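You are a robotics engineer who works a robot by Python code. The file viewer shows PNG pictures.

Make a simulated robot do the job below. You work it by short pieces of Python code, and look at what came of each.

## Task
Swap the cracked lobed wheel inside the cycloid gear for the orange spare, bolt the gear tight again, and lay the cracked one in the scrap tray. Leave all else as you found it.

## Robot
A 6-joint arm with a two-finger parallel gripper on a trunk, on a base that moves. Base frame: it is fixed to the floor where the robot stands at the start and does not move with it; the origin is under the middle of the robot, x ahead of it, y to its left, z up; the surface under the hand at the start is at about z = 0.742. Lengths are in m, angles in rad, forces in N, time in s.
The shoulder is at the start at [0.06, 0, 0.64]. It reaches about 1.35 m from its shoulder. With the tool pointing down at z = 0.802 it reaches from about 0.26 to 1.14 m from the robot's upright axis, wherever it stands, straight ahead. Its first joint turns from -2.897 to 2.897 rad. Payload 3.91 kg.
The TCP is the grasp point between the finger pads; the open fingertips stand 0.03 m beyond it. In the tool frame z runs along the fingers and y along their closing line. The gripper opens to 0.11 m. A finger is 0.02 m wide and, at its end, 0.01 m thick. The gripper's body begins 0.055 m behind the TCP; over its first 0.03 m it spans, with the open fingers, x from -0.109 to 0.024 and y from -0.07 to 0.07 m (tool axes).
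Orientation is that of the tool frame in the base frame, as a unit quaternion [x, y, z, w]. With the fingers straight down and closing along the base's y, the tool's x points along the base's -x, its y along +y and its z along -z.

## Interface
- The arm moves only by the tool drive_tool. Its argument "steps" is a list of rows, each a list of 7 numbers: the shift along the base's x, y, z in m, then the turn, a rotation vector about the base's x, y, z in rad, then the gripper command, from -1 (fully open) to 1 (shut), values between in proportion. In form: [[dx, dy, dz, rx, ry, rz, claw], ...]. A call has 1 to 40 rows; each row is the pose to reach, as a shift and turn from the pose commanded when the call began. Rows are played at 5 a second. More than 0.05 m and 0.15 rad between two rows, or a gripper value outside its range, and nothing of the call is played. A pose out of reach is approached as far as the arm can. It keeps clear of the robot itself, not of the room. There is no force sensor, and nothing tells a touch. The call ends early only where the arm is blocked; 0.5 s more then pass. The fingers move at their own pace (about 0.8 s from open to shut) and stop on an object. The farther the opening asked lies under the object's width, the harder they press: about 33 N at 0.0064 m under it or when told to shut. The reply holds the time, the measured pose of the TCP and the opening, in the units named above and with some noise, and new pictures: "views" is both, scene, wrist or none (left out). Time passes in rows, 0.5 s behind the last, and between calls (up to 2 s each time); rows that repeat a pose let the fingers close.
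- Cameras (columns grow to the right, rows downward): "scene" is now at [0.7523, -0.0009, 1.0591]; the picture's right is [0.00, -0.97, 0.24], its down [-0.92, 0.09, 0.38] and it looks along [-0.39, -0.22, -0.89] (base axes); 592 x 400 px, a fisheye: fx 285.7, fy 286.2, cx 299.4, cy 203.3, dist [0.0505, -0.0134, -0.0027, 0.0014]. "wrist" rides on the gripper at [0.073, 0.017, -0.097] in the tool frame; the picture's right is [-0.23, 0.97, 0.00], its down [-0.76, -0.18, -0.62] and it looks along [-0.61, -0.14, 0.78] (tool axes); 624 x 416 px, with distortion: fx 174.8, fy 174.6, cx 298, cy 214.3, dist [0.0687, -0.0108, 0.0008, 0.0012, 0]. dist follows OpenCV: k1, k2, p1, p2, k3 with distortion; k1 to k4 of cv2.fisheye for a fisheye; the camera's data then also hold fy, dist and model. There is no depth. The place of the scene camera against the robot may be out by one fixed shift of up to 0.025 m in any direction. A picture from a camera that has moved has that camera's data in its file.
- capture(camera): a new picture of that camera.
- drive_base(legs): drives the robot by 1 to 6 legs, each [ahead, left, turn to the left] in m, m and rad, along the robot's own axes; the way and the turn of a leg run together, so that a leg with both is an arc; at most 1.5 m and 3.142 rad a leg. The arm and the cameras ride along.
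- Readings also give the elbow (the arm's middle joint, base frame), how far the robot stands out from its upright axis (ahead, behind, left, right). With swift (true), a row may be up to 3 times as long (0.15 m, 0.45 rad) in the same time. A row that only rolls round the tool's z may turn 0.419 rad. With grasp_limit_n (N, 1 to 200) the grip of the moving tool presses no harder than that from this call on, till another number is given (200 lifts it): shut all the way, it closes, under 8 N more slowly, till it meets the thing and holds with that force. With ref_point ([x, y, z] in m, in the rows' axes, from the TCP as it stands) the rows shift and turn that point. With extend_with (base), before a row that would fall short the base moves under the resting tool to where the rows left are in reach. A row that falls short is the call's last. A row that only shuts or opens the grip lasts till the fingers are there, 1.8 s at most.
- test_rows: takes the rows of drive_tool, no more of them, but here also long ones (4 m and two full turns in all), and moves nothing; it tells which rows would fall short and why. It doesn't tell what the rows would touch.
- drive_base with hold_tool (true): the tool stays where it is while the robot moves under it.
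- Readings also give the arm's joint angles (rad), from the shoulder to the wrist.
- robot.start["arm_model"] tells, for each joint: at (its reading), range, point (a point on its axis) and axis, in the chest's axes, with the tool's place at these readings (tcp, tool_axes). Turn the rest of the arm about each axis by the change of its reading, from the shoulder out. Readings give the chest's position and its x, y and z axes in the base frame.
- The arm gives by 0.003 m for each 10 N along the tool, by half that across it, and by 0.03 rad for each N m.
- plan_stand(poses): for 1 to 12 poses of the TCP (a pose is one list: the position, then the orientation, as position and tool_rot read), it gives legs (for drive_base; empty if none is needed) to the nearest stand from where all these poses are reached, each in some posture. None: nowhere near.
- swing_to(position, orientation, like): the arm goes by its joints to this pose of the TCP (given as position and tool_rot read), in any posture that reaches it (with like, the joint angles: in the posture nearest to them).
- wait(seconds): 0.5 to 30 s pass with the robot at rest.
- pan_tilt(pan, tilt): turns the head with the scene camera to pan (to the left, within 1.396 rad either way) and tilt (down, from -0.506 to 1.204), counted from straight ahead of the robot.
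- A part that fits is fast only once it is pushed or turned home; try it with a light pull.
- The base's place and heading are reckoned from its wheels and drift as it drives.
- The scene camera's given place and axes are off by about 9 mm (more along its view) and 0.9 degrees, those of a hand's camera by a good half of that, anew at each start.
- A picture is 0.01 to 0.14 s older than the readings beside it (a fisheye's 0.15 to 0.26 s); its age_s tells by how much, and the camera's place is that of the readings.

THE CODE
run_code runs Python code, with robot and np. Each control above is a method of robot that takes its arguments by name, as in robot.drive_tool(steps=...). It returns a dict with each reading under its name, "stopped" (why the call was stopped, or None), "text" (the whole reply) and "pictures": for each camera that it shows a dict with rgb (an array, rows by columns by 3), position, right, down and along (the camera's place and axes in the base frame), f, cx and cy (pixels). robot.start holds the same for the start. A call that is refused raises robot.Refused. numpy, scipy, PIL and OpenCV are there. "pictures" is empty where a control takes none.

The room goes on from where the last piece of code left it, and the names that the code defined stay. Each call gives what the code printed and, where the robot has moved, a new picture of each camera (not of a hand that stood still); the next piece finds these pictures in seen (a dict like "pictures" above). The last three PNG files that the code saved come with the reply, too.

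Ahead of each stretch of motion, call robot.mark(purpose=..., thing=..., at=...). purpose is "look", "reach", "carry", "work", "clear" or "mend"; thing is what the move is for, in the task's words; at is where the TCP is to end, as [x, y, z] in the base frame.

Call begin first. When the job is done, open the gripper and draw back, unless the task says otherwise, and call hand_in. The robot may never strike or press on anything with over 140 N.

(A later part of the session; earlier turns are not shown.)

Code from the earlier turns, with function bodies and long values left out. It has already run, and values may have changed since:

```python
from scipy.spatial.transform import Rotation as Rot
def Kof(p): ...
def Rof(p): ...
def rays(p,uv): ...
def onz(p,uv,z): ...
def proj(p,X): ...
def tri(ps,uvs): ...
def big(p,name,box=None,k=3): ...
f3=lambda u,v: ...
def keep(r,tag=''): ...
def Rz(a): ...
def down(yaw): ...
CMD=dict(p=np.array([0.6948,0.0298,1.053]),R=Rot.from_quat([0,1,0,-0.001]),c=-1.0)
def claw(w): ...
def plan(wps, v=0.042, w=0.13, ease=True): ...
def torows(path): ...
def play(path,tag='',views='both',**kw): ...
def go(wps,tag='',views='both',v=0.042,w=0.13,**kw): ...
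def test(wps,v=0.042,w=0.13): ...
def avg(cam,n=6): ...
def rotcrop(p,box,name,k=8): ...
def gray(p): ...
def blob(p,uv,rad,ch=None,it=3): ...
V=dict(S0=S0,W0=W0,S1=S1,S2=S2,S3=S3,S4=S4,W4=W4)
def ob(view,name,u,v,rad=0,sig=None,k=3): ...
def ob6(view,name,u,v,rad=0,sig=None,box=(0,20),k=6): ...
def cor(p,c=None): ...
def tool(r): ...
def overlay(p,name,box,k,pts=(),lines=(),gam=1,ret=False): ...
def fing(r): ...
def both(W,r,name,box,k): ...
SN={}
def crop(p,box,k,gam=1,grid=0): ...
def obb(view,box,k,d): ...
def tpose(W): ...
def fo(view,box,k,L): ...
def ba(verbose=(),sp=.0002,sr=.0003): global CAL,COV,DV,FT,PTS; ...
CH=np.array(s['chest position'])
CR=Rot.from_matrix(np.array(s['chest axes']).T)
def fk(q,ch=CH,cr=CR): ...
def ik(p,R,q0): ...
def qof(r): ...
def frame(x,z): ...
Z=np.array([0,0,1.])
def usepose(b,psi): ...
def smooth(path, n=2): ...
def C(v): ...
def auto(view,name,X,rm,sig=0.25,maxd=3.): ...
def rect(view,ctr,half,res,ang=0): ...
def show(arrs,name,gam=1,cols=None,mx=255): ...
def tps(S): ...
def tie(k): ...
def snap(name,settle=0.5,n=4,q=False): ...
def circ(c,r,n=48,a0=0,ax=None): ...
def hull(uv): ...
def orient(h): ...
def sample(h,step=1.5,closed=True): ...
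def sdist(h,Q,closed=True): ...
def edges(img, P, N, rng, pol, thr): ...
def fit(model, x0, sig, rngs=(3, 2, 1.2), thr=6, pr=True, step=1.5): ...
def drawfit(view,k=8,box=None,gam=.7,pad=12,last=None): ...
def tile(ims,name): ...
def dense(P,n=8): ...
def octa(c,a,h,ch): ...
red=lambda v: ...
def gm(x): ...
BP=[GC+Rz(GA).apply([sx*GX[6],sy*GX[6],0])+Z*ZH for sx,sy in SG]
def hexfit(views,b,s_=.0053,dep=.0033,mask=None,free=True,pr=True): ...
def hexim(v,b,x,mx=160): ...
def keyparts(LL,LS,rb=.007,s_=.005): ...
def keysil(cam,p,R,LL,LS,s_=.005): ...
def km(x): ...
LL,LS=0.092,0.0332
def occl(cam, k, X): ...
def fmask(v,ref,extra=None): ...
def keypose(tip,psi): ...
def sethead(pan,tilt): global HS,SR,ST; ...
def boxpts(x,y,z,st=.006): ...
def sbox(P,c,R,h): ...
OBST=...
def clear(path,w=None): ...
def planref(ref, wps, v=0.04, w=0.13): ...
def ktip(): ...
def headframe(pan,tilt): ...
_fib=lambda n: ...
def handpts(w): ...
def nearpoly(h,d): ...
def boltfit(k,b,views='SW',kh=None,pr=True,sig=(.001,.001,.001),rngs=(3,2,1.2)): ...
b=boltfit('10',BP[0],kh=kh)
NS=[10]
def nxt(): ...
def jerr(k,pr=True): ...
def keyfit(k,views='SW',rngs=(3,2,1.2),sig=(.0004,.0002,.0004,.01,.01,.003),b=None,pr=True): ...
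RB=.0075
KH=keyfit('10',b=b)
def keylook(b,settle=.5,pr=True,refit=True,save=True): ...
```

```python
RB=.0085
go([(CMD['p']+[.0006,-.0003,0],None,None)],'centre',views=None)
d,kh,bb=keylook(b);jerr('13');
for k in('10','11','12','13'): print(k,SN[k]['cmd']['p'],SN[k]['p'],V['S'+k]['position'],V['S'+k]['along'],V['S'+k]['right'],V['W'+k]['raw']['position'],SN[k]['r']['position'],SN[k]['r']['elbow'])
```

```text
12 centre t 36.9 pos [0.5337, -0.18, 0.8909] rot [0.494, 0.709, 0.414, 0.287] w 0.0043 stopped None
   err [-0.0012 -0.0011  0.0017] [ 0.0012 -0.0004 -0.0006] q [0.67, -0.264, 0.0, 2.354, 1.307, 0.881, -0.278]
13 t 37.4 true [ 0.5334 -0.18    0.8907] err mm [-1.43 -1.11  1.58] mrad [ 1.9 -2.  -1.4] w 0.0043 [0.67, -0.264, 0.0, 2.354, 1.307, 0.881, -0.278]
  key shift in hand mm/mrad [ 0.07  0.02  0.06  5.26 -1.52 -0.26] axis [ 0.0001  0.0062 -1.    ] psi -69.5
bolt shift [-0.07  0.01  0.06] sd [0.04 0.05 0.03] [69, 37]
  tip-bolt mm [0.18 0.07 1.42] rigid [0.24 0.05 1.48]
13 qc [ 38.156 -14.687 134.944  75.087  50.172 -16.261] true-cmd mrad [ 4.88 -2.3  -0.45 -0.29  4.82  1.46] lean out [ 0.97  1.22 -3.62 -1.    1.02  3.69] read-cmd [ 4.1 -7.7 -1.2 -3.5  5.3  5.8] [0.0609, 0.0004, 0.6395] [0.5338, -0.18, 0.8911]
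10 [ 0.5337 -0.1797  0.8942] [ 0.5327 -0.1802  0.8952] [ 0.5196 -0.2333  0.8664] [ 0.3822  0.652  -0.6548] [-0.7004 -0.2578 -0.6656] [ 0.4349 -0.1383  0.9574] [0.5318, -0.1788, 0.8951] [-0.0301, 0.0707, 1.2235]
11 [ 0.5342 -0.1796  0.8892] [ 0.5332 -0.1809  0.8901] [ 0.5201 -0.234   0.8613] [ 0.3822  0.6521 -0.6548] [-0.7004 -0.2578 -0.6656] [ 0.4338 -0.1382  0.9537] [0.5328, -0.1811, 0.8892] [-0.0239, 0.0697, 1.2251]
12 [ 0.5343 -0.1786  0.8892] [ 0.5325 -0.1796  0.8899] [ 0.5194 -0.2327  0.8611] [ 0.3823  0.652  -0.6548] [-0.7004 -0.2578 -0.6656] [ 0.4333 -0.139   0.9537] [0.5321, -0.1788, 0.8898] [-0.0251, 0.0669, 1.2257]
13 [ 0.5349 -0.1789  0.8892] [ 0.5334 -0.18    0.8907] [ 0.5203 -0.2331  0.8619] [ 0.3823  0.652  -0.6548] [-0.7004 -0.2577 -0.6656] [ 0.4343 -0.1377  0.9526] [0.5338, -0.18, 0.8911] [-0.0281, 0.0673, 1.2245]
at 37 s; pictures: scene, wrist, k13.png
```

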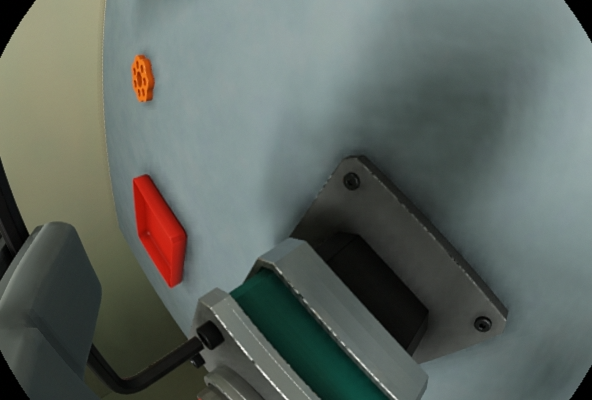

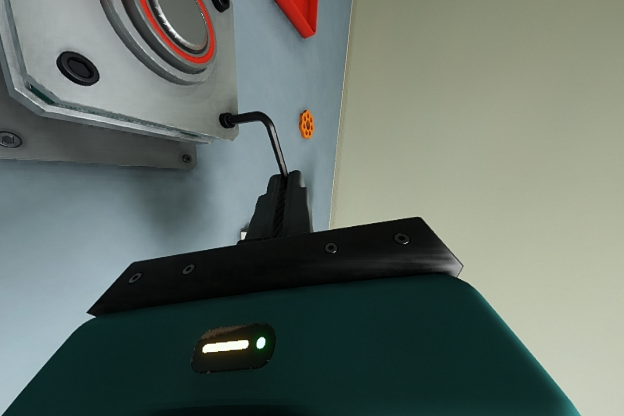

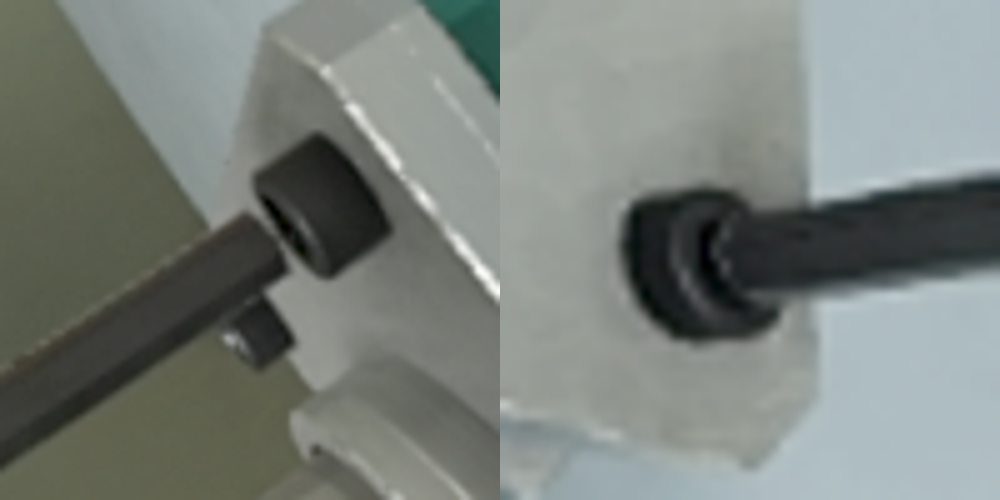

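```python
go([(CMD['p']+[-.00025,-.0001,-.005],None,None,.0013)],'insert',views=None)
d,kh,bb=keylook(b)
```

```text
13 insert t 38.5 pos [0.5338, -0.1796, 0.886] rot [0.494, 0.708, 0.416, 0.286] w 0.0043 stopped None
   err [-0.0008 -0.0006  0.0018] [ 0.0059 -0.0015  0.0004] q [0.67, -0.257, 0.0, 2.358, 1.314, 0.881, -0.29]
14 t 39.0 true [ 0.5341 -0.1802  0.8853] err mm [-0.5  -1.21  1.18] mrad [ 5.7 -1.9 -1. ] w 0.0043 [0.672, -0.257, 0.0, 2.36, 1.318, 0.881, -0.291]
  key shift in hand mm/mrad [ 0.11  0.02  0.08 21.05  2.91  2.21] axis [-0.0164  0.0085 -0.9998] psi -69.4
bolt shift [-0.01  0.01  0.06] sd [0.04 0.05 0.03] [66, 38]
  tip-bolt mm [ 0.11 -0.02 -3.53] rigid [ 0.83  0.02 -3.7 ]
at 39 s; pictures: scene, wrist, k14.png
```

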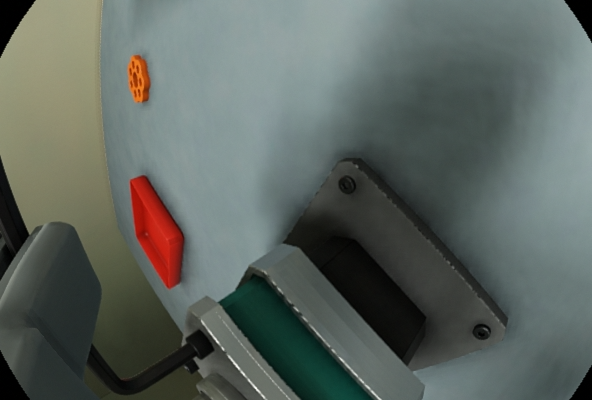

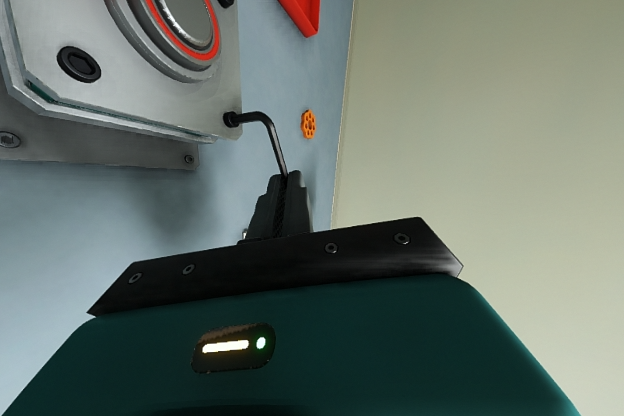

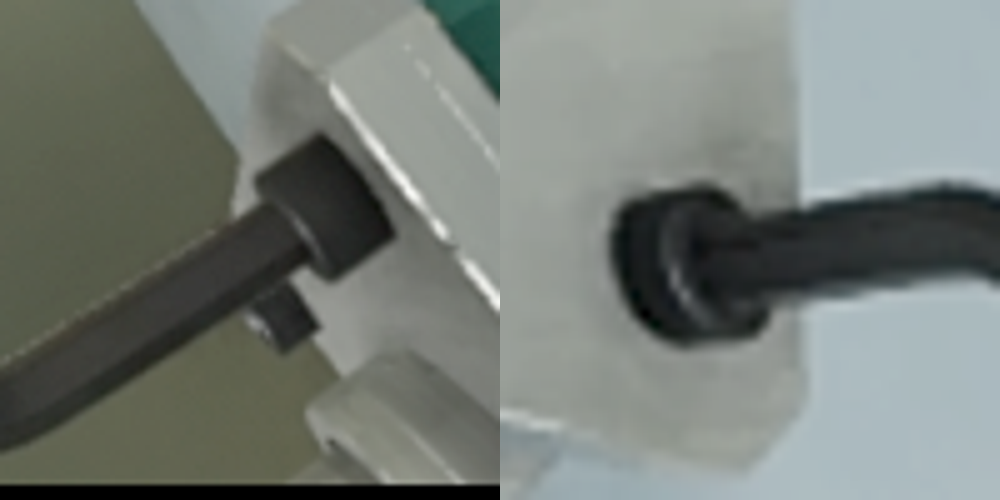

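```python
ERR=np.array([-.0011,-.001,.0011])
def orbit(ctr,deg,step=4,dz=0,start=None):
    p,R,c=start or (CMD['p'],CMD['R'],CMD['c']);n=max(1,int(np.ceil(abs(deg)/step)));out=[]
    for i in range(1,n+1):
        Q=Rz(np.radians(deg)*i/n);out.append((ctr+Q.apply(p-ctr)+Z*dz*i/n,Q*R,c))
    return out
def cmdpsi(): return np.degrees(np.arctan2(*(CMD['R']*KH[1]).apply([1,0,0])[1::-1]))
robot.mark(purpose='work',thing='loosen the first bolt',at=list(orbit(b-ERR,50)[-1][0]))
pa=orbit(b-ERR,12,3)
play([(p-[.0003,0,0],R,c) for p,R,c in pa],'turn',views=None)
print(cmdpsi());d,kh,bb=keylook(b)
```

```text
14 turn t 40.3 pos [0.5443, -0.1783, 0.8856] rot [0.419, 0.756, 0.442, 0.241] w 0.0043 stopped None
   err [-0.0017 -0.0001  0.0014] [ 0.0042  0.0027 -0.0028] q [0.691, -0.182, 0.0, 2.297, 1.243, 1.063, -0.368]
-57.375265324249774
15 t 40.8 true [ 0.5446 -0.1796  0.8855] err mm [-1.44 -1.44  1.34] mrad [ 5.3  1.5 -1.9] w 0.0043 [0.691, -0.182, 0.0, 2.297, 1.243, 1.065, -0.37]
  key shift in hand mm/mrad [  0.07  -0.02  -0.01   2.48 -13.56   3.83] axis [-0.0007  0.0085 -1.    ] psi -58.3
bolt shift [0.01 0.03 0.07] sd [0.04 0.05 0.02] [67, 36]
  tip-bolt mm [ 0.01  0.09 -3.75] rigid [-0.53 -0.2  -3.57]
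at 41 s; pictures: scene, wrist, k15.png
```

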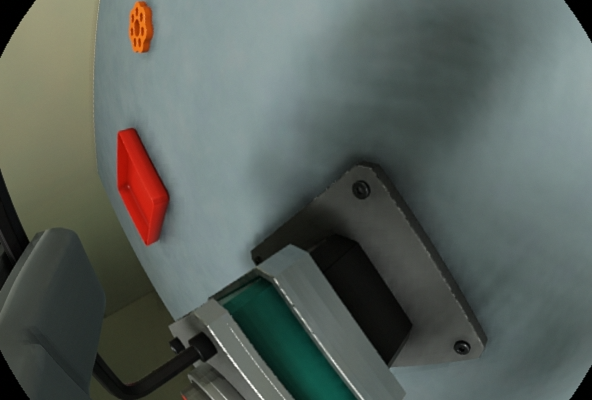

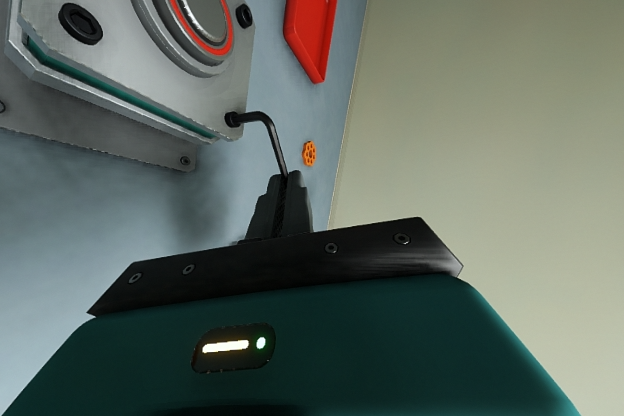

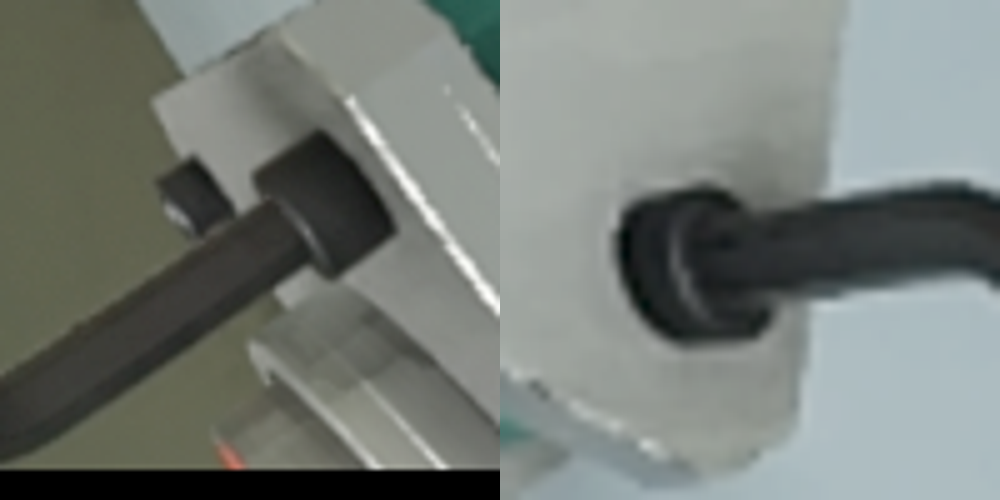

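```python
play(orbit(b-ERR,18,3.6),'turn',views=None)
print(cmdpsi());d,kh,bb=keylook(b)
```

```text
15 turn t 42.4 pos [0.5605, -0.1735, 0.886] rot [0.294, 0.812, 0.474, 0.171] w 0.0043 stopped None
   err [-0.0022 -0.0009  0.0018] [ 0.0012 -0.001  -0.0025] q [0.679, -0.072, 0.0, 2.192, 1.127, 1.3, -0.483]
-39.37526532424979
16 t 42.9 true [ 0.5615 -0.174   0.8858] err mm [-1.2  -1.43  1.6 ] mrad [2.6 0.9 0.9] w 0.0043 [0.679, -0.072, 0.0, 2.19, 1.126, 1.302, -0.483]
  key shift in hand mm/mrad [  0.03  -0.05  -0.18  -2.1  -19.51   5.56] axis [ 0.003   0.0085 -1.    ] psi -40.5
bolt shift [0.27 0.05 0.09] sd [0.03 0.05 0.02] [65, 37]
  tip-bolt mm [ 0.02  0.18 -3.68] rigid [-0.66 -0.44 -3.48]
at 43 s; pictures: scene, wrist, k16.png
```

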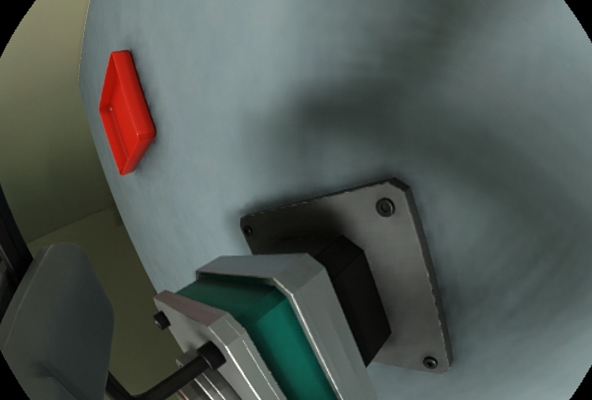

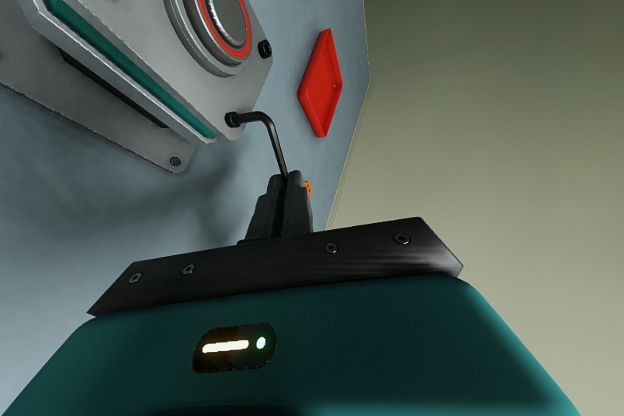

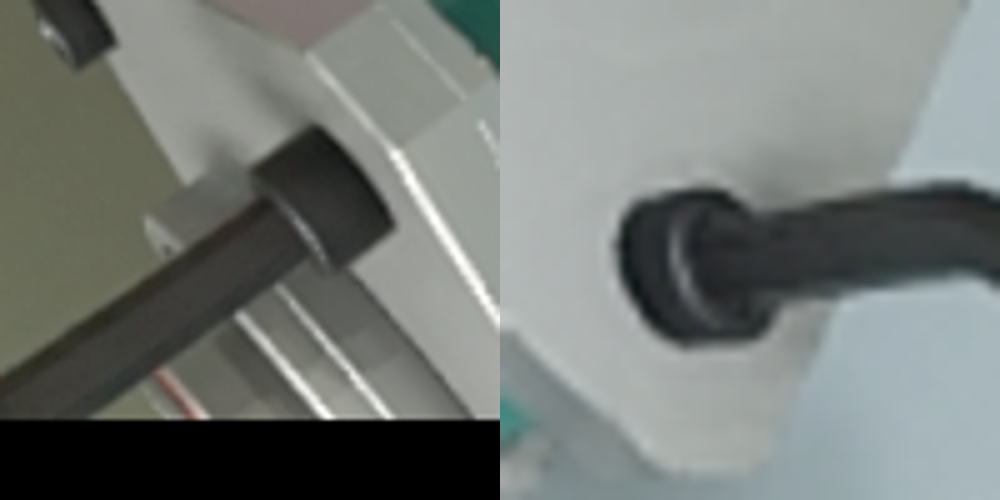

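```python
pa=orbit(b-ERR,19,4);clear(pa,.005)
play(pa,'turn',views=None)
print(cmdpsi());d,kh,bb=keylook(b)
KH=kh
robot.mark(purpose='clear',thing='hex key out of the first bolt',at=list(CMD['p']+Z*.02))
go([(CMD['p']+Z*.006,None,None,.003),(CMD['p']+Z*.022,None,None,.008)],'lift',views=None)
k=nxt();S,W=snap(k);KH=keyfit(k)
hexfit(['W'+k],BP[0]+Z*.0004);hexfit(['S'+k],BP[0]+Z*.0004)
show([rect(v+k,BP[0]+Z*.0004,.008,.00004) for v in 'WS'],'a.png',.5,mx=100)
```

```text
{('fingers', 'gear'): 29, ('head', 'card'): 23}
16 turn t 44.6 pos [0.5762, -0.164, 0.8852] rot [0.158, 0.85, 0.495, 0.09] w 0.0043 stopped None
   err [-0.0013 -0.0027  0.001 ] [ 0.0001  0.0025 -0.0055] q [0.63, 0.03, 0.0, 2.08, 0.998, 1.513, -0.593]
-20.375265324249792
17 t 45.1 true [ 0.5763 -0.1628  0.8859] err mm [-1.21 -1.46  1.72] mrad [ 3.4  0.5 -3.5] w 0.0043 [0.632, 0.03, 0.0, 2.082, 1.0, 1.515, -0.595]
  key shift in hand mm/mrad [  0.04  -0.01  -0.11   0.36 -19.71   2.33] axis [ 0.003   0.0069 -1.    ] psi -21.6
bolt shift [0.36 0.22 0.16] sd [0.04 0.05 0.02] [68, 37]
  tip-bolt mm [-0.04  0.19 -3.78] rigid [-0.54 -0.51 -3.43]
17 lift t 46.9 pos [0.5769, -0.1616, 0.908] rot [0.156, 0.85, 0.495, 0.09] w 0.0043 stopped None
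   err [-0.0006 -0.0003  0.0018] [-0.0003  0.0005 -0.0021] q [0.63, 0.014, 0.0, 2.056, 0.997, 1.536, -0.56]
18 t 47.4 true [ 0.5771 -0.1619  0.9077] err mm [-0.48 -0.54  1.51] mrad [ 0.9  0.7 -2. ] w 0.0043 [0.628, 0.014, 0.0, 2.056, 0.997, 1.536, -0.56]
  key shift in hand mm/mrad [-0.09 -0.11 -0.19  6.3  -2.62  2.04] axis [ 0.0002 -0.0014 -1.    ] psi -21.7
corner angle 37.1 s,dep,dx,dy [ 5.2803  2.6729 -0.1544 -0.9509] res 0.166 contrast 1.16
corner angle 17.6 s,dep,dx,dy [ 4.1703  3.9812  0.3416 -0.894 ] res 0.370 contrast 1.18
at 47 s; pictures: scene, wrist, k17.png, a.png
```

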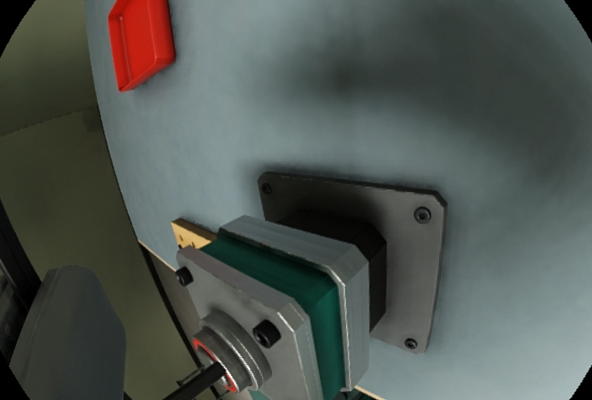

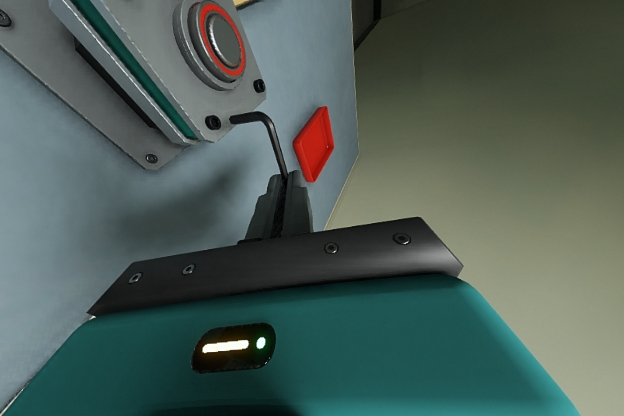

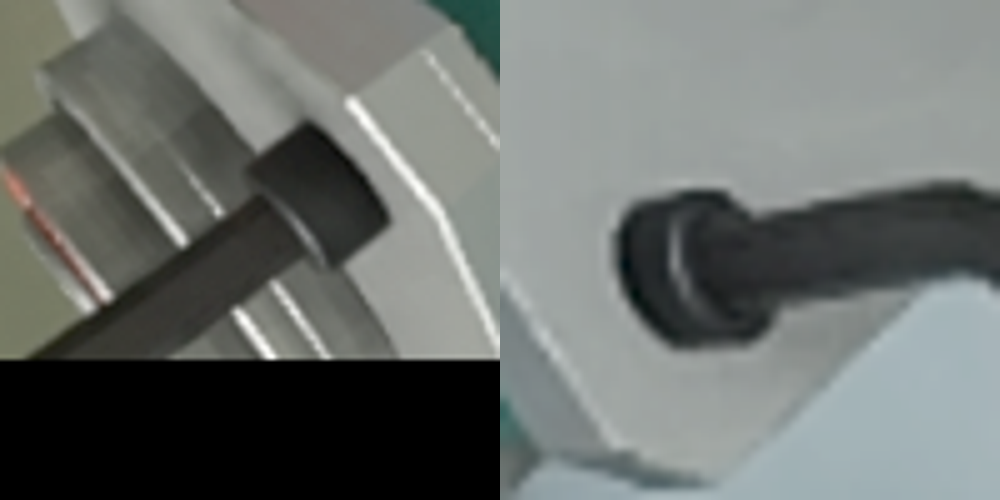

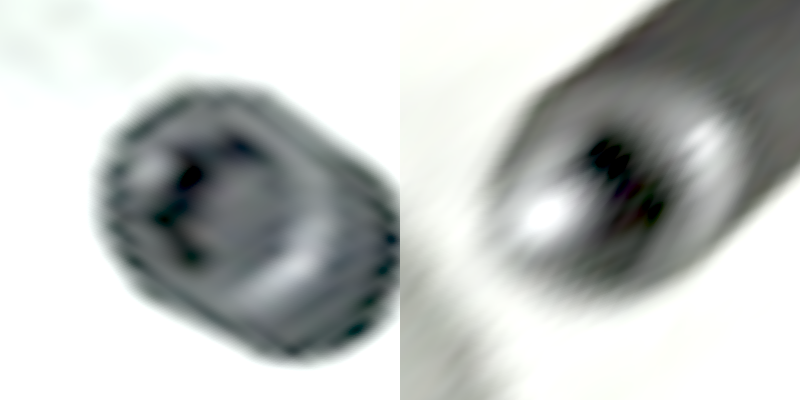

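```python
BIAS=b-BP[0];print(BIAS)
HEXA=[-21.6,-69.9,-69.9,-69.9]
def keyhover(i,psi,h=.0028,via=.026):
    bb=BP[i]+BIAS;p1,R1=keypose(bb,np.radians(psi));cur=CMD['p']+CMD['R'].apply(ktip())
    wp=[]
    if cur[2]<bb[2]+via-.008: wp+=[(np.r_[cur[:2],bb[2]+.005],None,None,.004),(np.r_[cur[:2],bb[2]+via-.006],None,None,.012)]
    wp+=[(bb-ERR+Z*(via-.004),R1,None,.025,.12),(bb-ERR+Z*.009,None,None,.013),(bb-ERR+Z*h,None,None,.004)]
    pa=planref(ktip(),wp);clear(pa,.005)
    tips=np.array([p+R.apply(ktip()) for p,R,c in pa]);print('tip to hub mm',(sbox(tips,*OBST['hub']).min()*1e3).round())
    robot.mark(purpose='carry',thing='hex key to bolt %d'%(i+1),at=list(pa[-1][0]))
    play(pa,'hover',views=None);return keylook(bb,.8)
d,kh,bb=keyhover(1,-69.9)
k=str(NS[0]);hexfit(['W'+k],BP[0]+Z*.0004)
show([rect(v+k,BP[0]+Z*.0004,.008,.00004) for v in 'WS'],'a.png',.5,mx=100)
```

```text
[-0.0002 -0.0003  0.0004]
{('fingers', 'gear'): 23, ('fingers', 'hub'): 18, ('body', 'gear'): 15, ('body', 'hub'): 29, ('head', 'card'): 29}
tip to hub mm 17.0
18 hover t 51.1 pos [0.5446, -0.113, 0.8927] rot [0.49, 0.71, 0.417, 0.285] w 0.0043 stopped None
   err [-0.0015 -0.0001  0.0015] [ 0.0022 -0.0021 -0.003 ] q [0.51, -0.314, 0.0, 2.389, 1.337, 0.759, -0.209]
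19 t 51.9 true [ 0.5444 -0.1129  0.8928] err mm [-1.65 -0.01  1.6 ] mrad [ 1.  -1.5 -2.9] w 0.0043 [0.51, -0.316, 0.0, 2.389, 1.337, 0.759, -0.211]
  key shift in hand mm/mrad [ 0.05  0.04  0.13 10.82  2.12 -1.45] axis [-0.0085 -0.0031 -1.    ] psi -69.9
bolt shift [-0.15 -0.09  0.02] sd [0.04 0.05 0.03] [87, 36]
  tip-bolt mm [-0.51  1.03  3.3 ] rigid [-0.16  1.12  3.34]
corner angle 19.2 s,dep,dx,dy [ 5.3851  3.4773 -0.5313 -0.0998] res 0.124 contrast 1.39
at 52 s; pictures: scene, wrist, k19.png, a.png
```

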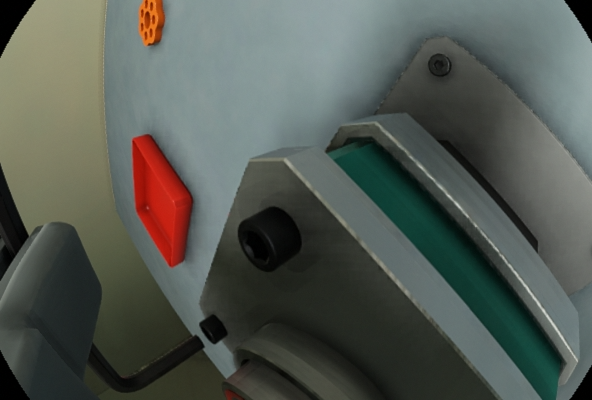

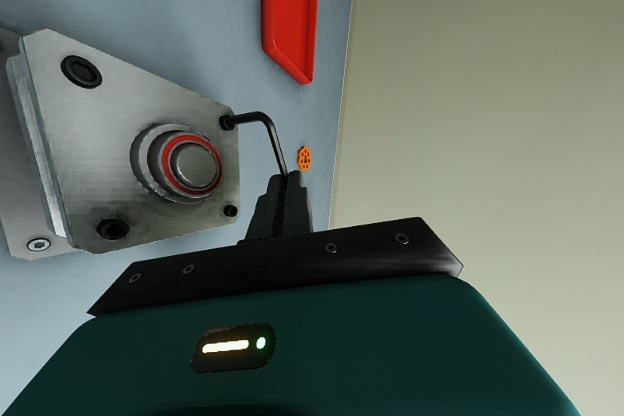

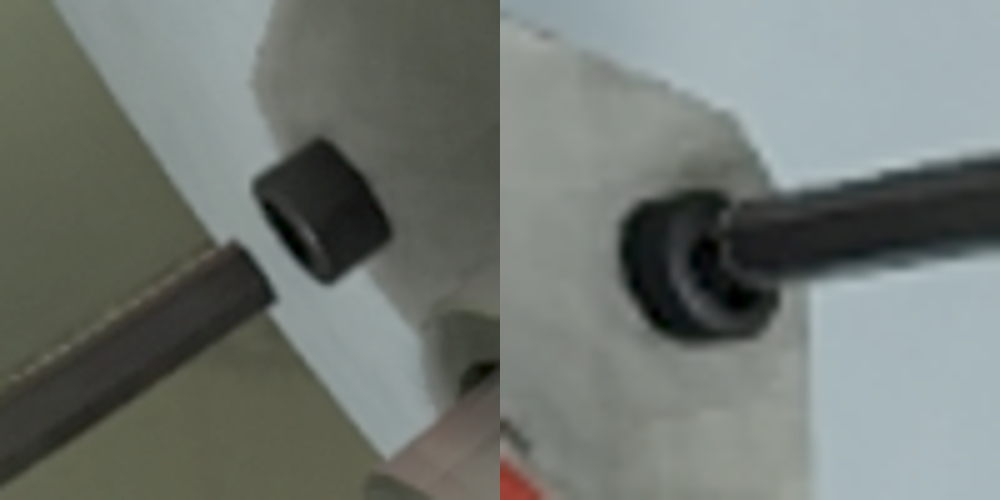

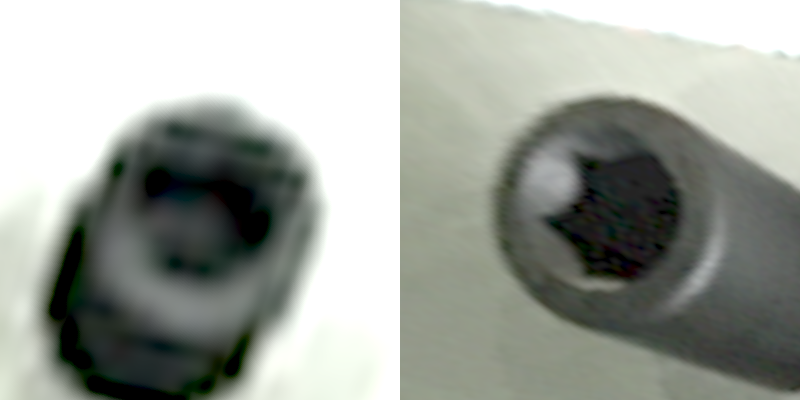

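```python
KH=kh
def keyin(d,bb,depth=.0039):
    e=SN[str(NS[0])]['p']-CMD['p'];cor_=-d+.5*(e-ERR)
    p1=CMD['p']+[cor_[0],cor_[1],0];zf=cor_[2]-depth
    robot.mark(purpose='work',thing='hex key into the bolt',at=list(p1+Z*zf))
    go([(p1+Z*min(0,cor_[2]+.0015),None,None,.003),(p1+Z*zf,None,None,.0014)],'insert',views=None)
    return keylook(bb)
d,kh,bb=keyin(d,bb)
```

```text
19 insert t 53.4 pos [0.546, -0.1141, 0.8865] rot [0.49, 0.712, 0.416, 0.283] w 0.0043 stopped None
   err [-0.0003 -0.0007  0.0022] [0.001  0.0029 0.0001] q [0.51, -0.305, 0.0, 2.395, 1.347, 0.759, -0.23]
20 t 53.9 true [ 0.5458 -0.1138  0.8864] err mm [-0.47 -0.36  2.16] mrad [ 1.7  0.6 -0.1] w 0.0043 [0.51, -0.305, 0.0, 2.395, 1.347, 0.759, -0.23]
  key shift in hand mm/mrad [ 0.01  0.    0.03 11.18  2.85 -0.21] axis [-0.0214 -0.0053 -0.9998] psi -69.6
bolt shift [ 0.06 -0.04  0.04] sd [0.04 0.05 0.03] [66, 37]
  tip-bolt mm [ 0.13  0.1  -3.04] rigid [ 0.59  0.22 -3.09]
at 54 s; pictures: scene, wrist, k20.png
```

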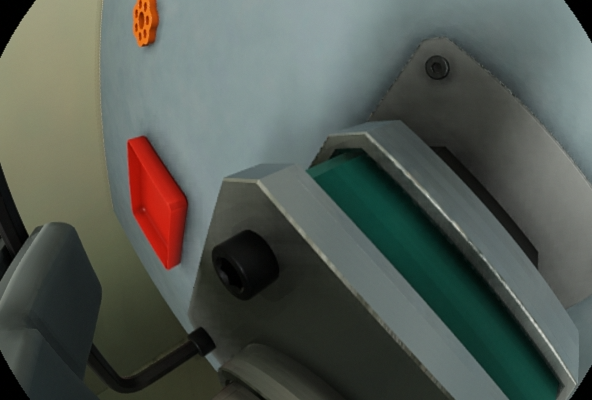

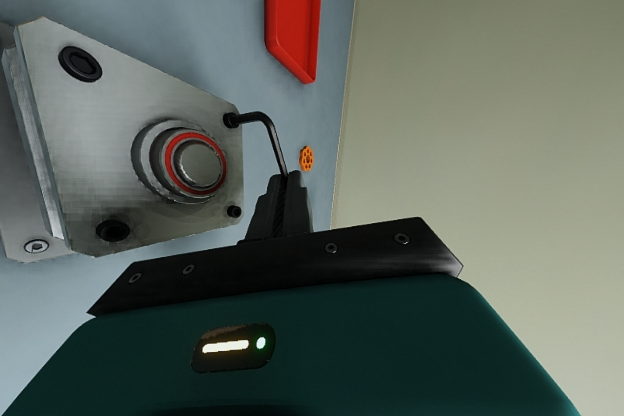

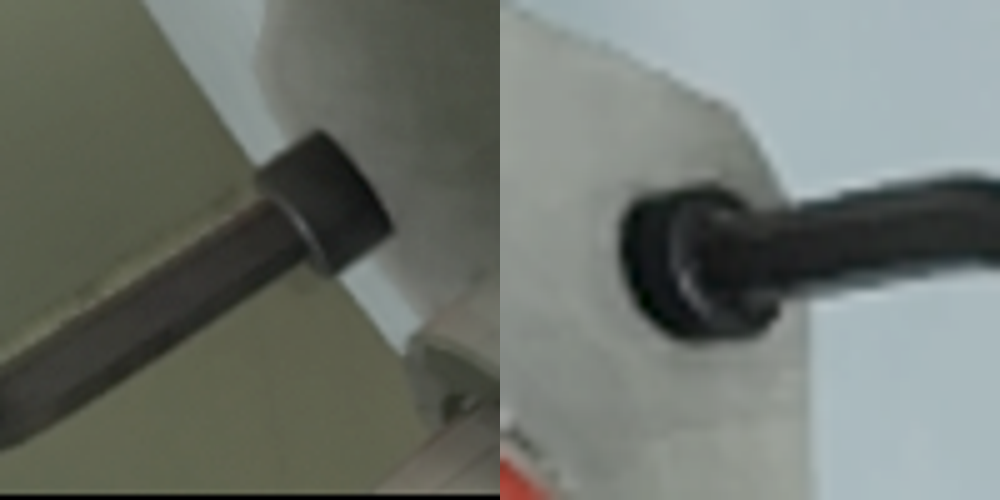

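```python
KH=kh;b=bb
robot.mark(purpose='work',thing='loosen the second bolt',at=list(orbit(b-ERR,60)[-1][0]))
pa=orbit(b-ERR,5,1.7);play([(p+[-.0002,0,-.0004],R,c) for p,R,c in pa],'turn',views=None)
print(cmdpsi());d,kh,bb=keylook(b)
```

```text
20 turn t 55.5 pos [0.5495, -0.1143, 0.8855] rot [0.459, 0.732, 0.428, 0.265] w 0.0043 stopped None
   err [-0.0016 -0.0009  0.0016] [ 0.0013  0.0024 -0.0016] q [0.529, -0.274, 0.0, 2.372, 1.321, 0.845, -0.269]
-64.60177507583555
21 t 56.0 true [ 0.5501 -0.114   0.8857] err mm [-0.99 -0.64  1.84] mrad [ 1.6  3.1 -1. ] w 0.0043 [0.529, -0.274, 0.0, 2.372, 1.321, 0.846, -0.269]
  key shift in hand mm/mrad [  0.03   0.02   0.03 -13.96  -2.05   0.87] axis [-0.0107 -0.0012 -0.9999] psi -64.8
bolt shift [-0.03 -0.02  0.03] sd [0.04 0.05 0.03] [64, 37]
  tip-bolt mm [-0.04  0.08 -3.8 ] rigid [-0.57 -0.21 -3.78]
at 56 s; pictures: scene, wrist, k21.png
```

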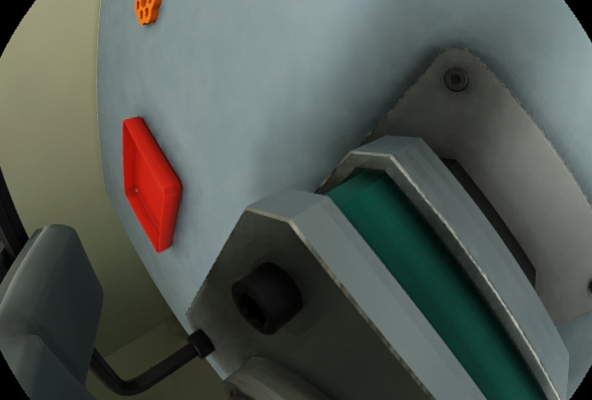

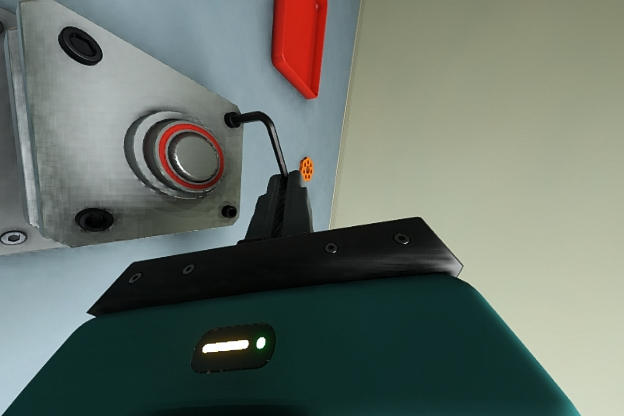

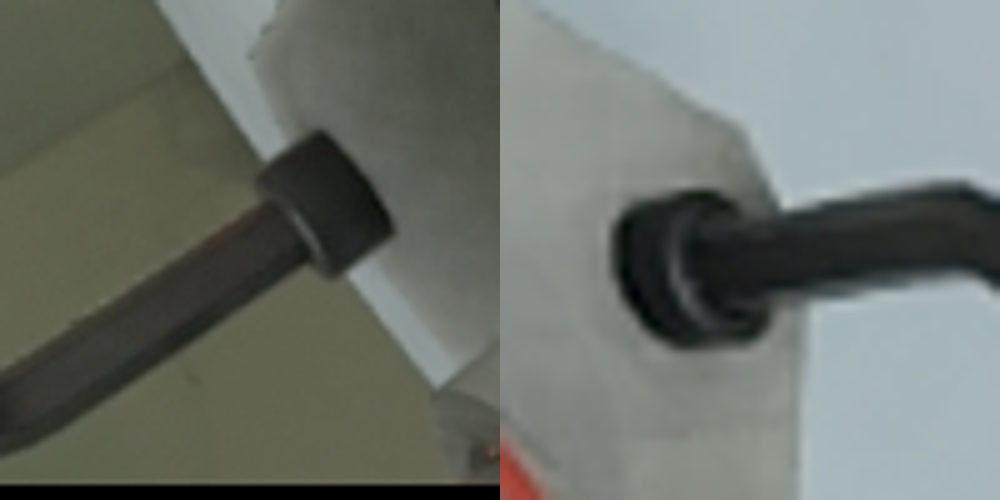

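```python
pa=orbit(b-ERR,54,6);clear(pa,.005)
play(pa,'turn',views=None)
print(cmdpsi());d,kh,bb=keylook(b);KH=kh;HEXA[1]=cmdpsi()
d,kh,bb=keyhover(2,-69.9)
```

```text
{('fingers', 'gear'): 15, ('fingers', 'hub'): 18, ('body', 'gear'): 11}
21 turn t 58.5 pos [0.5928, -0.09, 0.8857] rot [0.078, 0.859, 0.504, 0.044] w 0.0043 stopped None
   err [-0.0029 -0.0024  0.0018] [ 0.0043 -0.0004 -0.0062] q [0.487, 0.044, 0.0, 2.068, 0.983, 1.546, -0.616]
-10.601775075835546
22 t 59.0 true [ 0.5944 -0.0888  0.8859] err mm [-1.33 -1.16  1.99] mrad [ 6.4 -0.6 -3.9] w 0.0043 [0.487, 0.044, 0.0, 2.068, 0.983, 1.548, -0.616]
  key shift in hand mm/mrad [  0.03   0.03  -0.01 -18.59  -9.49   0.44] axis [ 0.0032  0.0025 -1.    ] psi -11.3
bolt shift [0.4  0.33 0.13] sd [0.04 0.04 0.02] [68, 37]
  tip-bolt mm [-0.02  0.12 -3.85] rigid [-0.32 -0.91 -3.67]
{('fingers', 'gear'): 22, ('fingers', 'hub'): 9, ('body', 'gear'): 29}
tip to hub mm 17.0
22 hover t 62.8 pos [0.4795, -0.1012, 0.8924] rot [0.489, 0.712, 0.417, 0.283] w 0.0043 stopped None
   err [-0.0003  0.0004  0.0012] [-0.0024  0.0031 -0.0013] q [0.583, -0.435, 0.0, 2.468, 1.278, 0.84, -0.178]
23 t 63.6 true [ 0.4802 -0.1018  0.8922] err mm [ 0.43 -0.16  1.04] mrad [-1.1  3.2  1. ] w 0.0043 [0.583, -0.435, 0.0, 2.468, 1.278, 0.84, -0.178]
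  key shift in hand mm/mrad [-0.04 -0.02 -0.09  9.7   3.21 -0.67] axis [-0.0125 -0.0037 -0.9999] psi -69.7
bolt shift [ 0.03 -0.23  0.02] sd [0.03 0.05 0.03] [88, 37]
  tip-bolt mm [0.76 0.8  2.73] rigid [1.3  1.02 2.66]
at 64 s; pictures: scene, wrist, k22.png, k23.png
```

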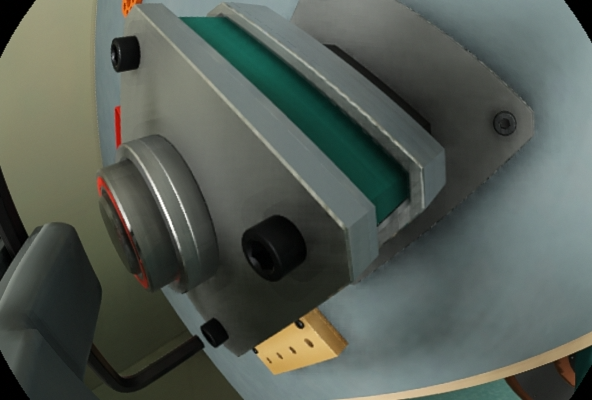

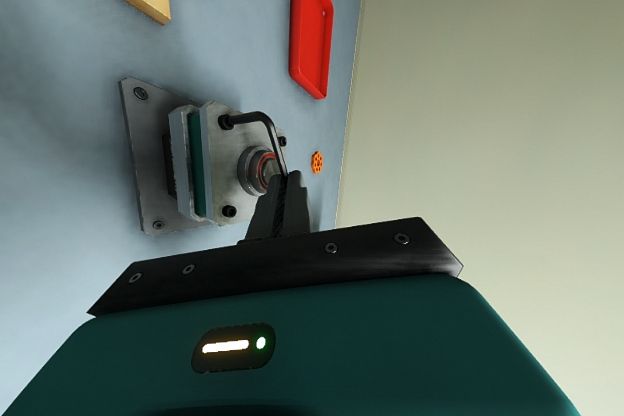

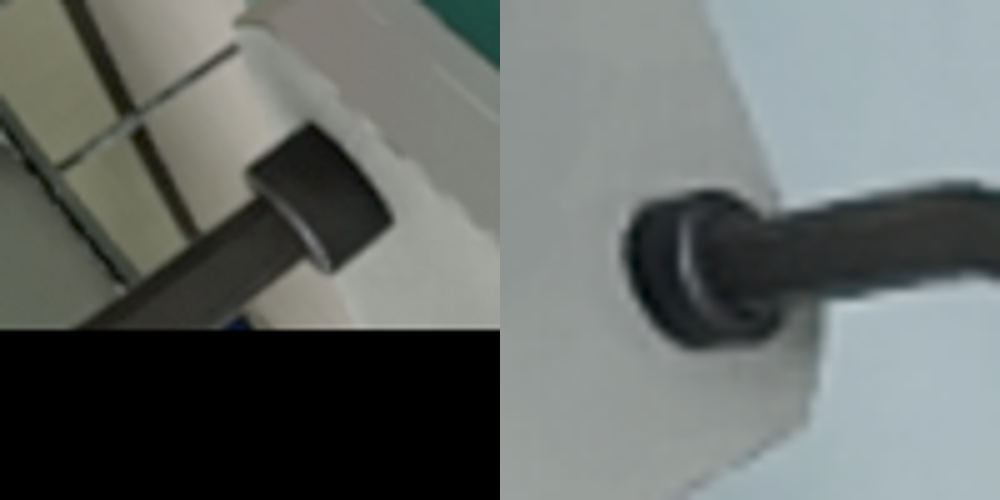

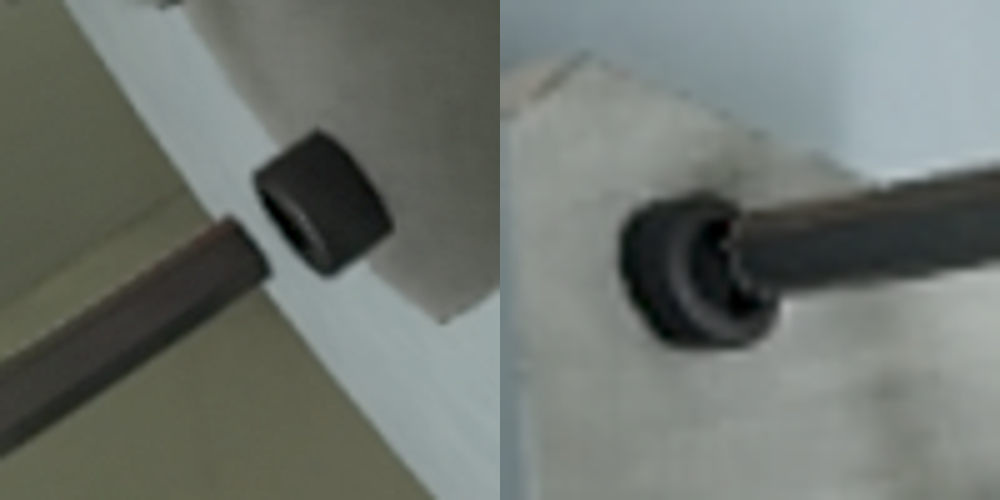

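```python
KH=kh
ERR=np.array([-.0003,-.0005,.0012])
d,kh,bb=keyin(d,bb)
def keyturn(bb,deg,step=6):
    global KH
    ctr=CMD['p']+CMD['R'].apply(ktip());e=SN[str(NS[0])]['p']-CMD['p']
    tgt=bb-.5*(e+ERR);sh=np.r_[(tgt-ctr)[:2],0]
    pa=orbit(tgt,deg,step,start=(CMD['p']+sh,CMD['R'],CMD['c']));clear(pa,.005)
    robot.mark(purpose='work',thing='turn the bolt with the hex key',at=list(pa[-1][0]))
    play(pa,'turn',views=None);print('cmd psi',cmdpsi());return keylook(bb)
if d[2]<-.0025 and np.hypot(*d[:2])<.0005:
    KH=kh;d,kh,bb=keyturn(bb,60);KH=kh;HEXA[2]=cmdpsi()
```

```text
23 insert t 64.8 pos [0.4791, -0.102, 0.8872] rot [0.489, 0.712, 0.417, 0.283] w 0.0043 stopped None
   err [-0.0003  0.0002  0.0028] [-0.0024  0.0031 -0.0013] q [0.588, -0.429, 0.0, 2.477, 1.288, 0.841, -0.197]
24 t 65.3 true [ 0.4791 -0.1027  0.8865] err mm [-0.27 -0.47  2.01] mrad [-0.   2.8  0.6] w 0.0043 [0.588, -0.429, 0.0, 2.477, 1.288, 0.841, -0.197]
  key shift in hand mm/mrad [ 0.03  0.01  0.04  0.4  -0.22  1.19] axis [-0.0128 -0.0019 -0.9999] psi -69.7
bolt shift [-0.07 -0.01  0.  ] sd [0.04 0.05 0.03] [66, 37]
  tip-bolt mm [-0.19  0.   -2.91] rigid [-0.22 -0.08 -2.95]
{('fingers', 'gear'): 15, ('fingers', 'hub'): 2, ('body', 'gear'): 23, ('head', 'gear'): 28}
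24 turn t 68.0 pos [0.529, -0.0775, 0.8867] rot [0.067, 0.86, 0.504, 0.034] w 0.0043 stopped None
   err [-0.0002 -0.002   0.0023] [-0.0001  0.0032  0.0021] q [0.522, -0.049, 0.0, 2.169, 0.946, 1.588, -0.648]
cmd psi -9.76201971063405
25 t 68.5 true [ 0.529  -0.0768  0.8859] err mm [-0.2  -1.32  1.47] mrad [2.5 5.7 2.5] w 0.0043 [0.522, -0.049, 0.0, 2.169, 0.946, 1.59, -0.646]
  key shift in hand mm/mrad [ -0.07   0.03  -0.11  -4.94 -27.28   0.99] axis [ 0.0037 -0.0044 -1.    ] psi -11.0
bolt shift [ 0.54  0.52 -0.5 ] sd [0.17 0.54 0.71] [0, 36]
  tip-bolt mm [-0.09 -0.12 -3.17] rigid [-0.8  -1.37 -2.6 ]
at 68 s; pictures: scene, wrist, k24.png, k25.png
```

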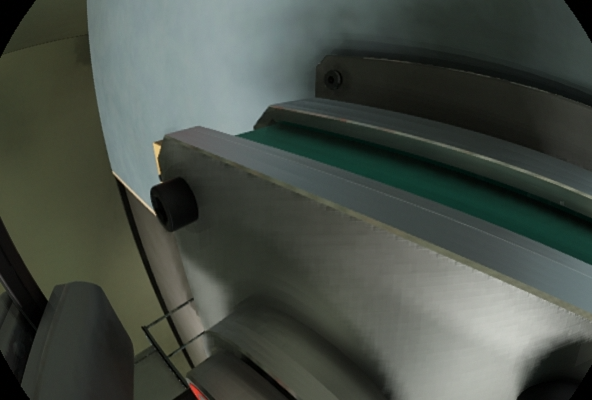

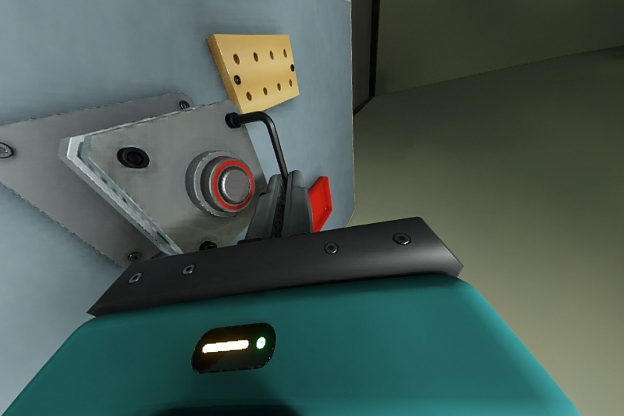

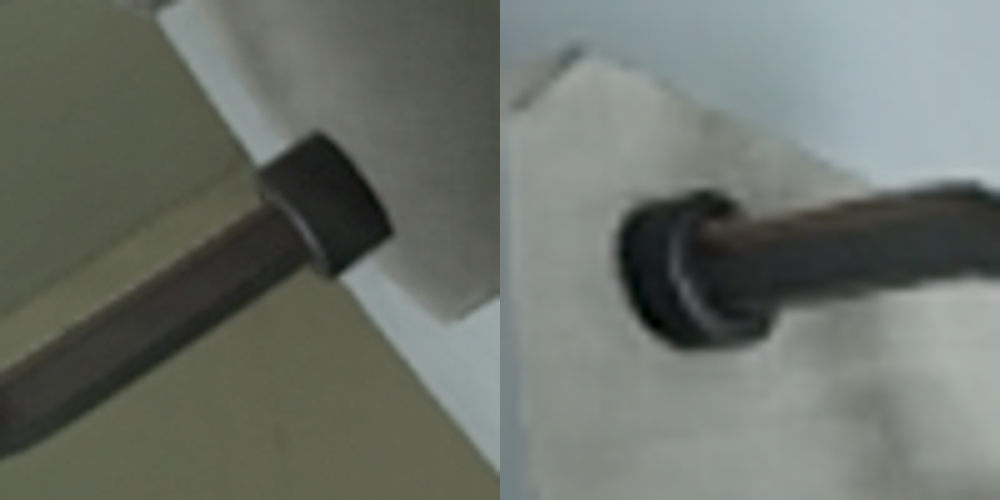

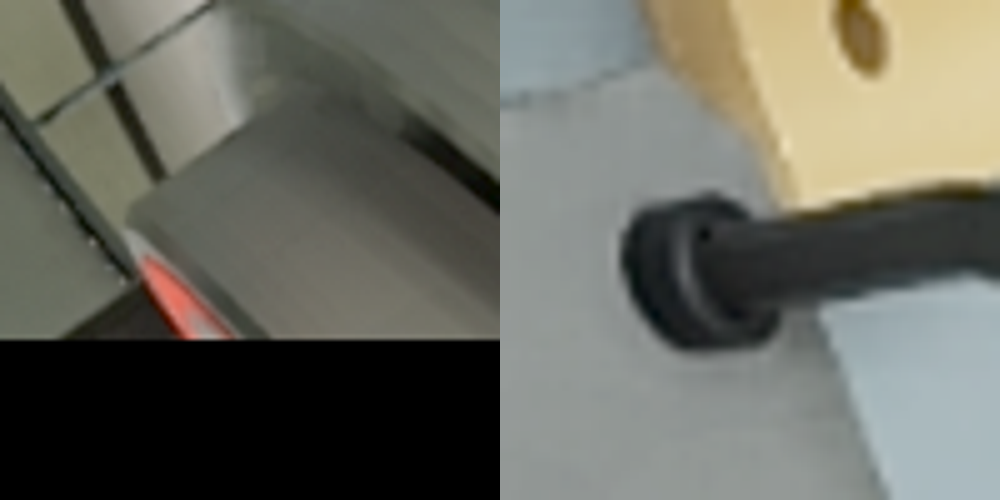

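```python
ERR=np.array([-.0005,-.0006,.0014])
d,kh,bb=keyhover(3,-69.9);KH=kh
if np.hypot(*d[:2])<.0025:
    d,kh,bb=keyin(d,bb)
    if d[2]<-.0025 and np.hypot(*d[:2])<.0005:
        KH=kh;d,kh,bb=keyturn(bb,60);KH=kh;HEXA[3]=cmdpsi()
```

```text
{('fingers', 'gear'): 18, ('fingers', 'hub'): 7, ('body', 'gear'): 24, ('head', 'gear'): 30}
tip to hub mm 16.0
25 hover t 72.2 pos [0.4667, -0.1687, 0.8925] rot [0.482, 0.715, 0.424, 0.277] w 0.0043 stopped None
   err [-0.0012 -0.0001  0.0019] [-0.0047  0.0017 -0.0013] q [0.78, -0.36, 0.0, 2.424, 1.25, 1.019, -0.284]
26 t 73.0 true [ 0.4674 -0.169   0.8922] err mm [-0.5  -0.44  1.55] mrad [-2.5  0.4 -2.3] w 0.0043 [0.78, -0.36, 0.0, 2.424, 1.25, 1.019, -0.284]
  key shift in hand mm/mrad [-0.03 -0.06 -0.13  6.1   1.69 -2.18] axis [-0.0056 -0.0058 -1.    ] psi -69.9
bolt shift [ 0.14  0.   -0.03] sd [0.04 0.05 0.03] [86, 35]
  tip-bolt mm [-0.44 -0.19  2.77] rigid [-0.02  0.04  2.83]
26 insert t 74.3 pos [0.4671, -0.1683, 0.8855] rot [0.483, 0.714, 0.425, 0.277] w 0.0043 stopped None
   err [-0.0012  0.      0.0015] [-0.0019  0.001  -0.0032] q [0.778, -0.354, 0.0, 2.435, 1.262, 1.012, -0.302]
27 t 74.8 true [ 0.4675 -0.1689  0.8856] err mm [-0.82 -0.61  1.51] mrad [ 0.5 -0.6 -3.2] w 0.0043 [0.78, -0.353, 0.0, 2.433, 1.262, 1.014, -0.3]
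  key shift in hand mm/mrad [ 0.02  0.07  0.09 -0.94  1.59  0.65] axis [-0.0043 -0.0012 -1.    ] psi -69.9
bolt shift [-0.07 -0.04  0.05] sd [0.03 0.05 0.02] [66, 36]
  tip-bolt mm [-0.1   0.19 -3.64] rigid [-0.16  0.09 -3.73]
{('fingers', 'gear'): 14, ('fingers', 'hub'): 14}
27 turn t 77.4 pos [0.5166, -0.1422, 0.8854] rot [0.06, 0.859, 0.507, 0.025] w 0.0043 stopped None
   err [-0.002  -0.0007  0.0014] [-0.      0.0016  0.0014] q [0.635, 0.003, 0.0, 2.117, 0.874, 1.686, -0.707]
cmd psi -9.688231099930308
28 t 77.9 true [ 0.5183 -0.1421  0.8857] err mm [-0.33 -0.61  1.62] mrad [2.4 3.8 3.8] w 0.0043 [0.634, 0.003, 0.0, 2.115, 0.873, 1.688, -0.707]
  key shift in hand mm/mrad [ -0.12  -0.01  -0.1    0.77 -14.52   1.09] axis [ 0.0011 -0.0044 -1.    ] psi -10.2
bolt shift [0.48 0.28 0.14] sd [0.04 0.04 0.02] [67, 36]
  tip-bolt mm [-0.02  0.15 -3.73] rigid [-0.43 -0.36 -3.45]
at 78 s; pictures: scene, wrist, k26.png, k27.png, k28.png
```

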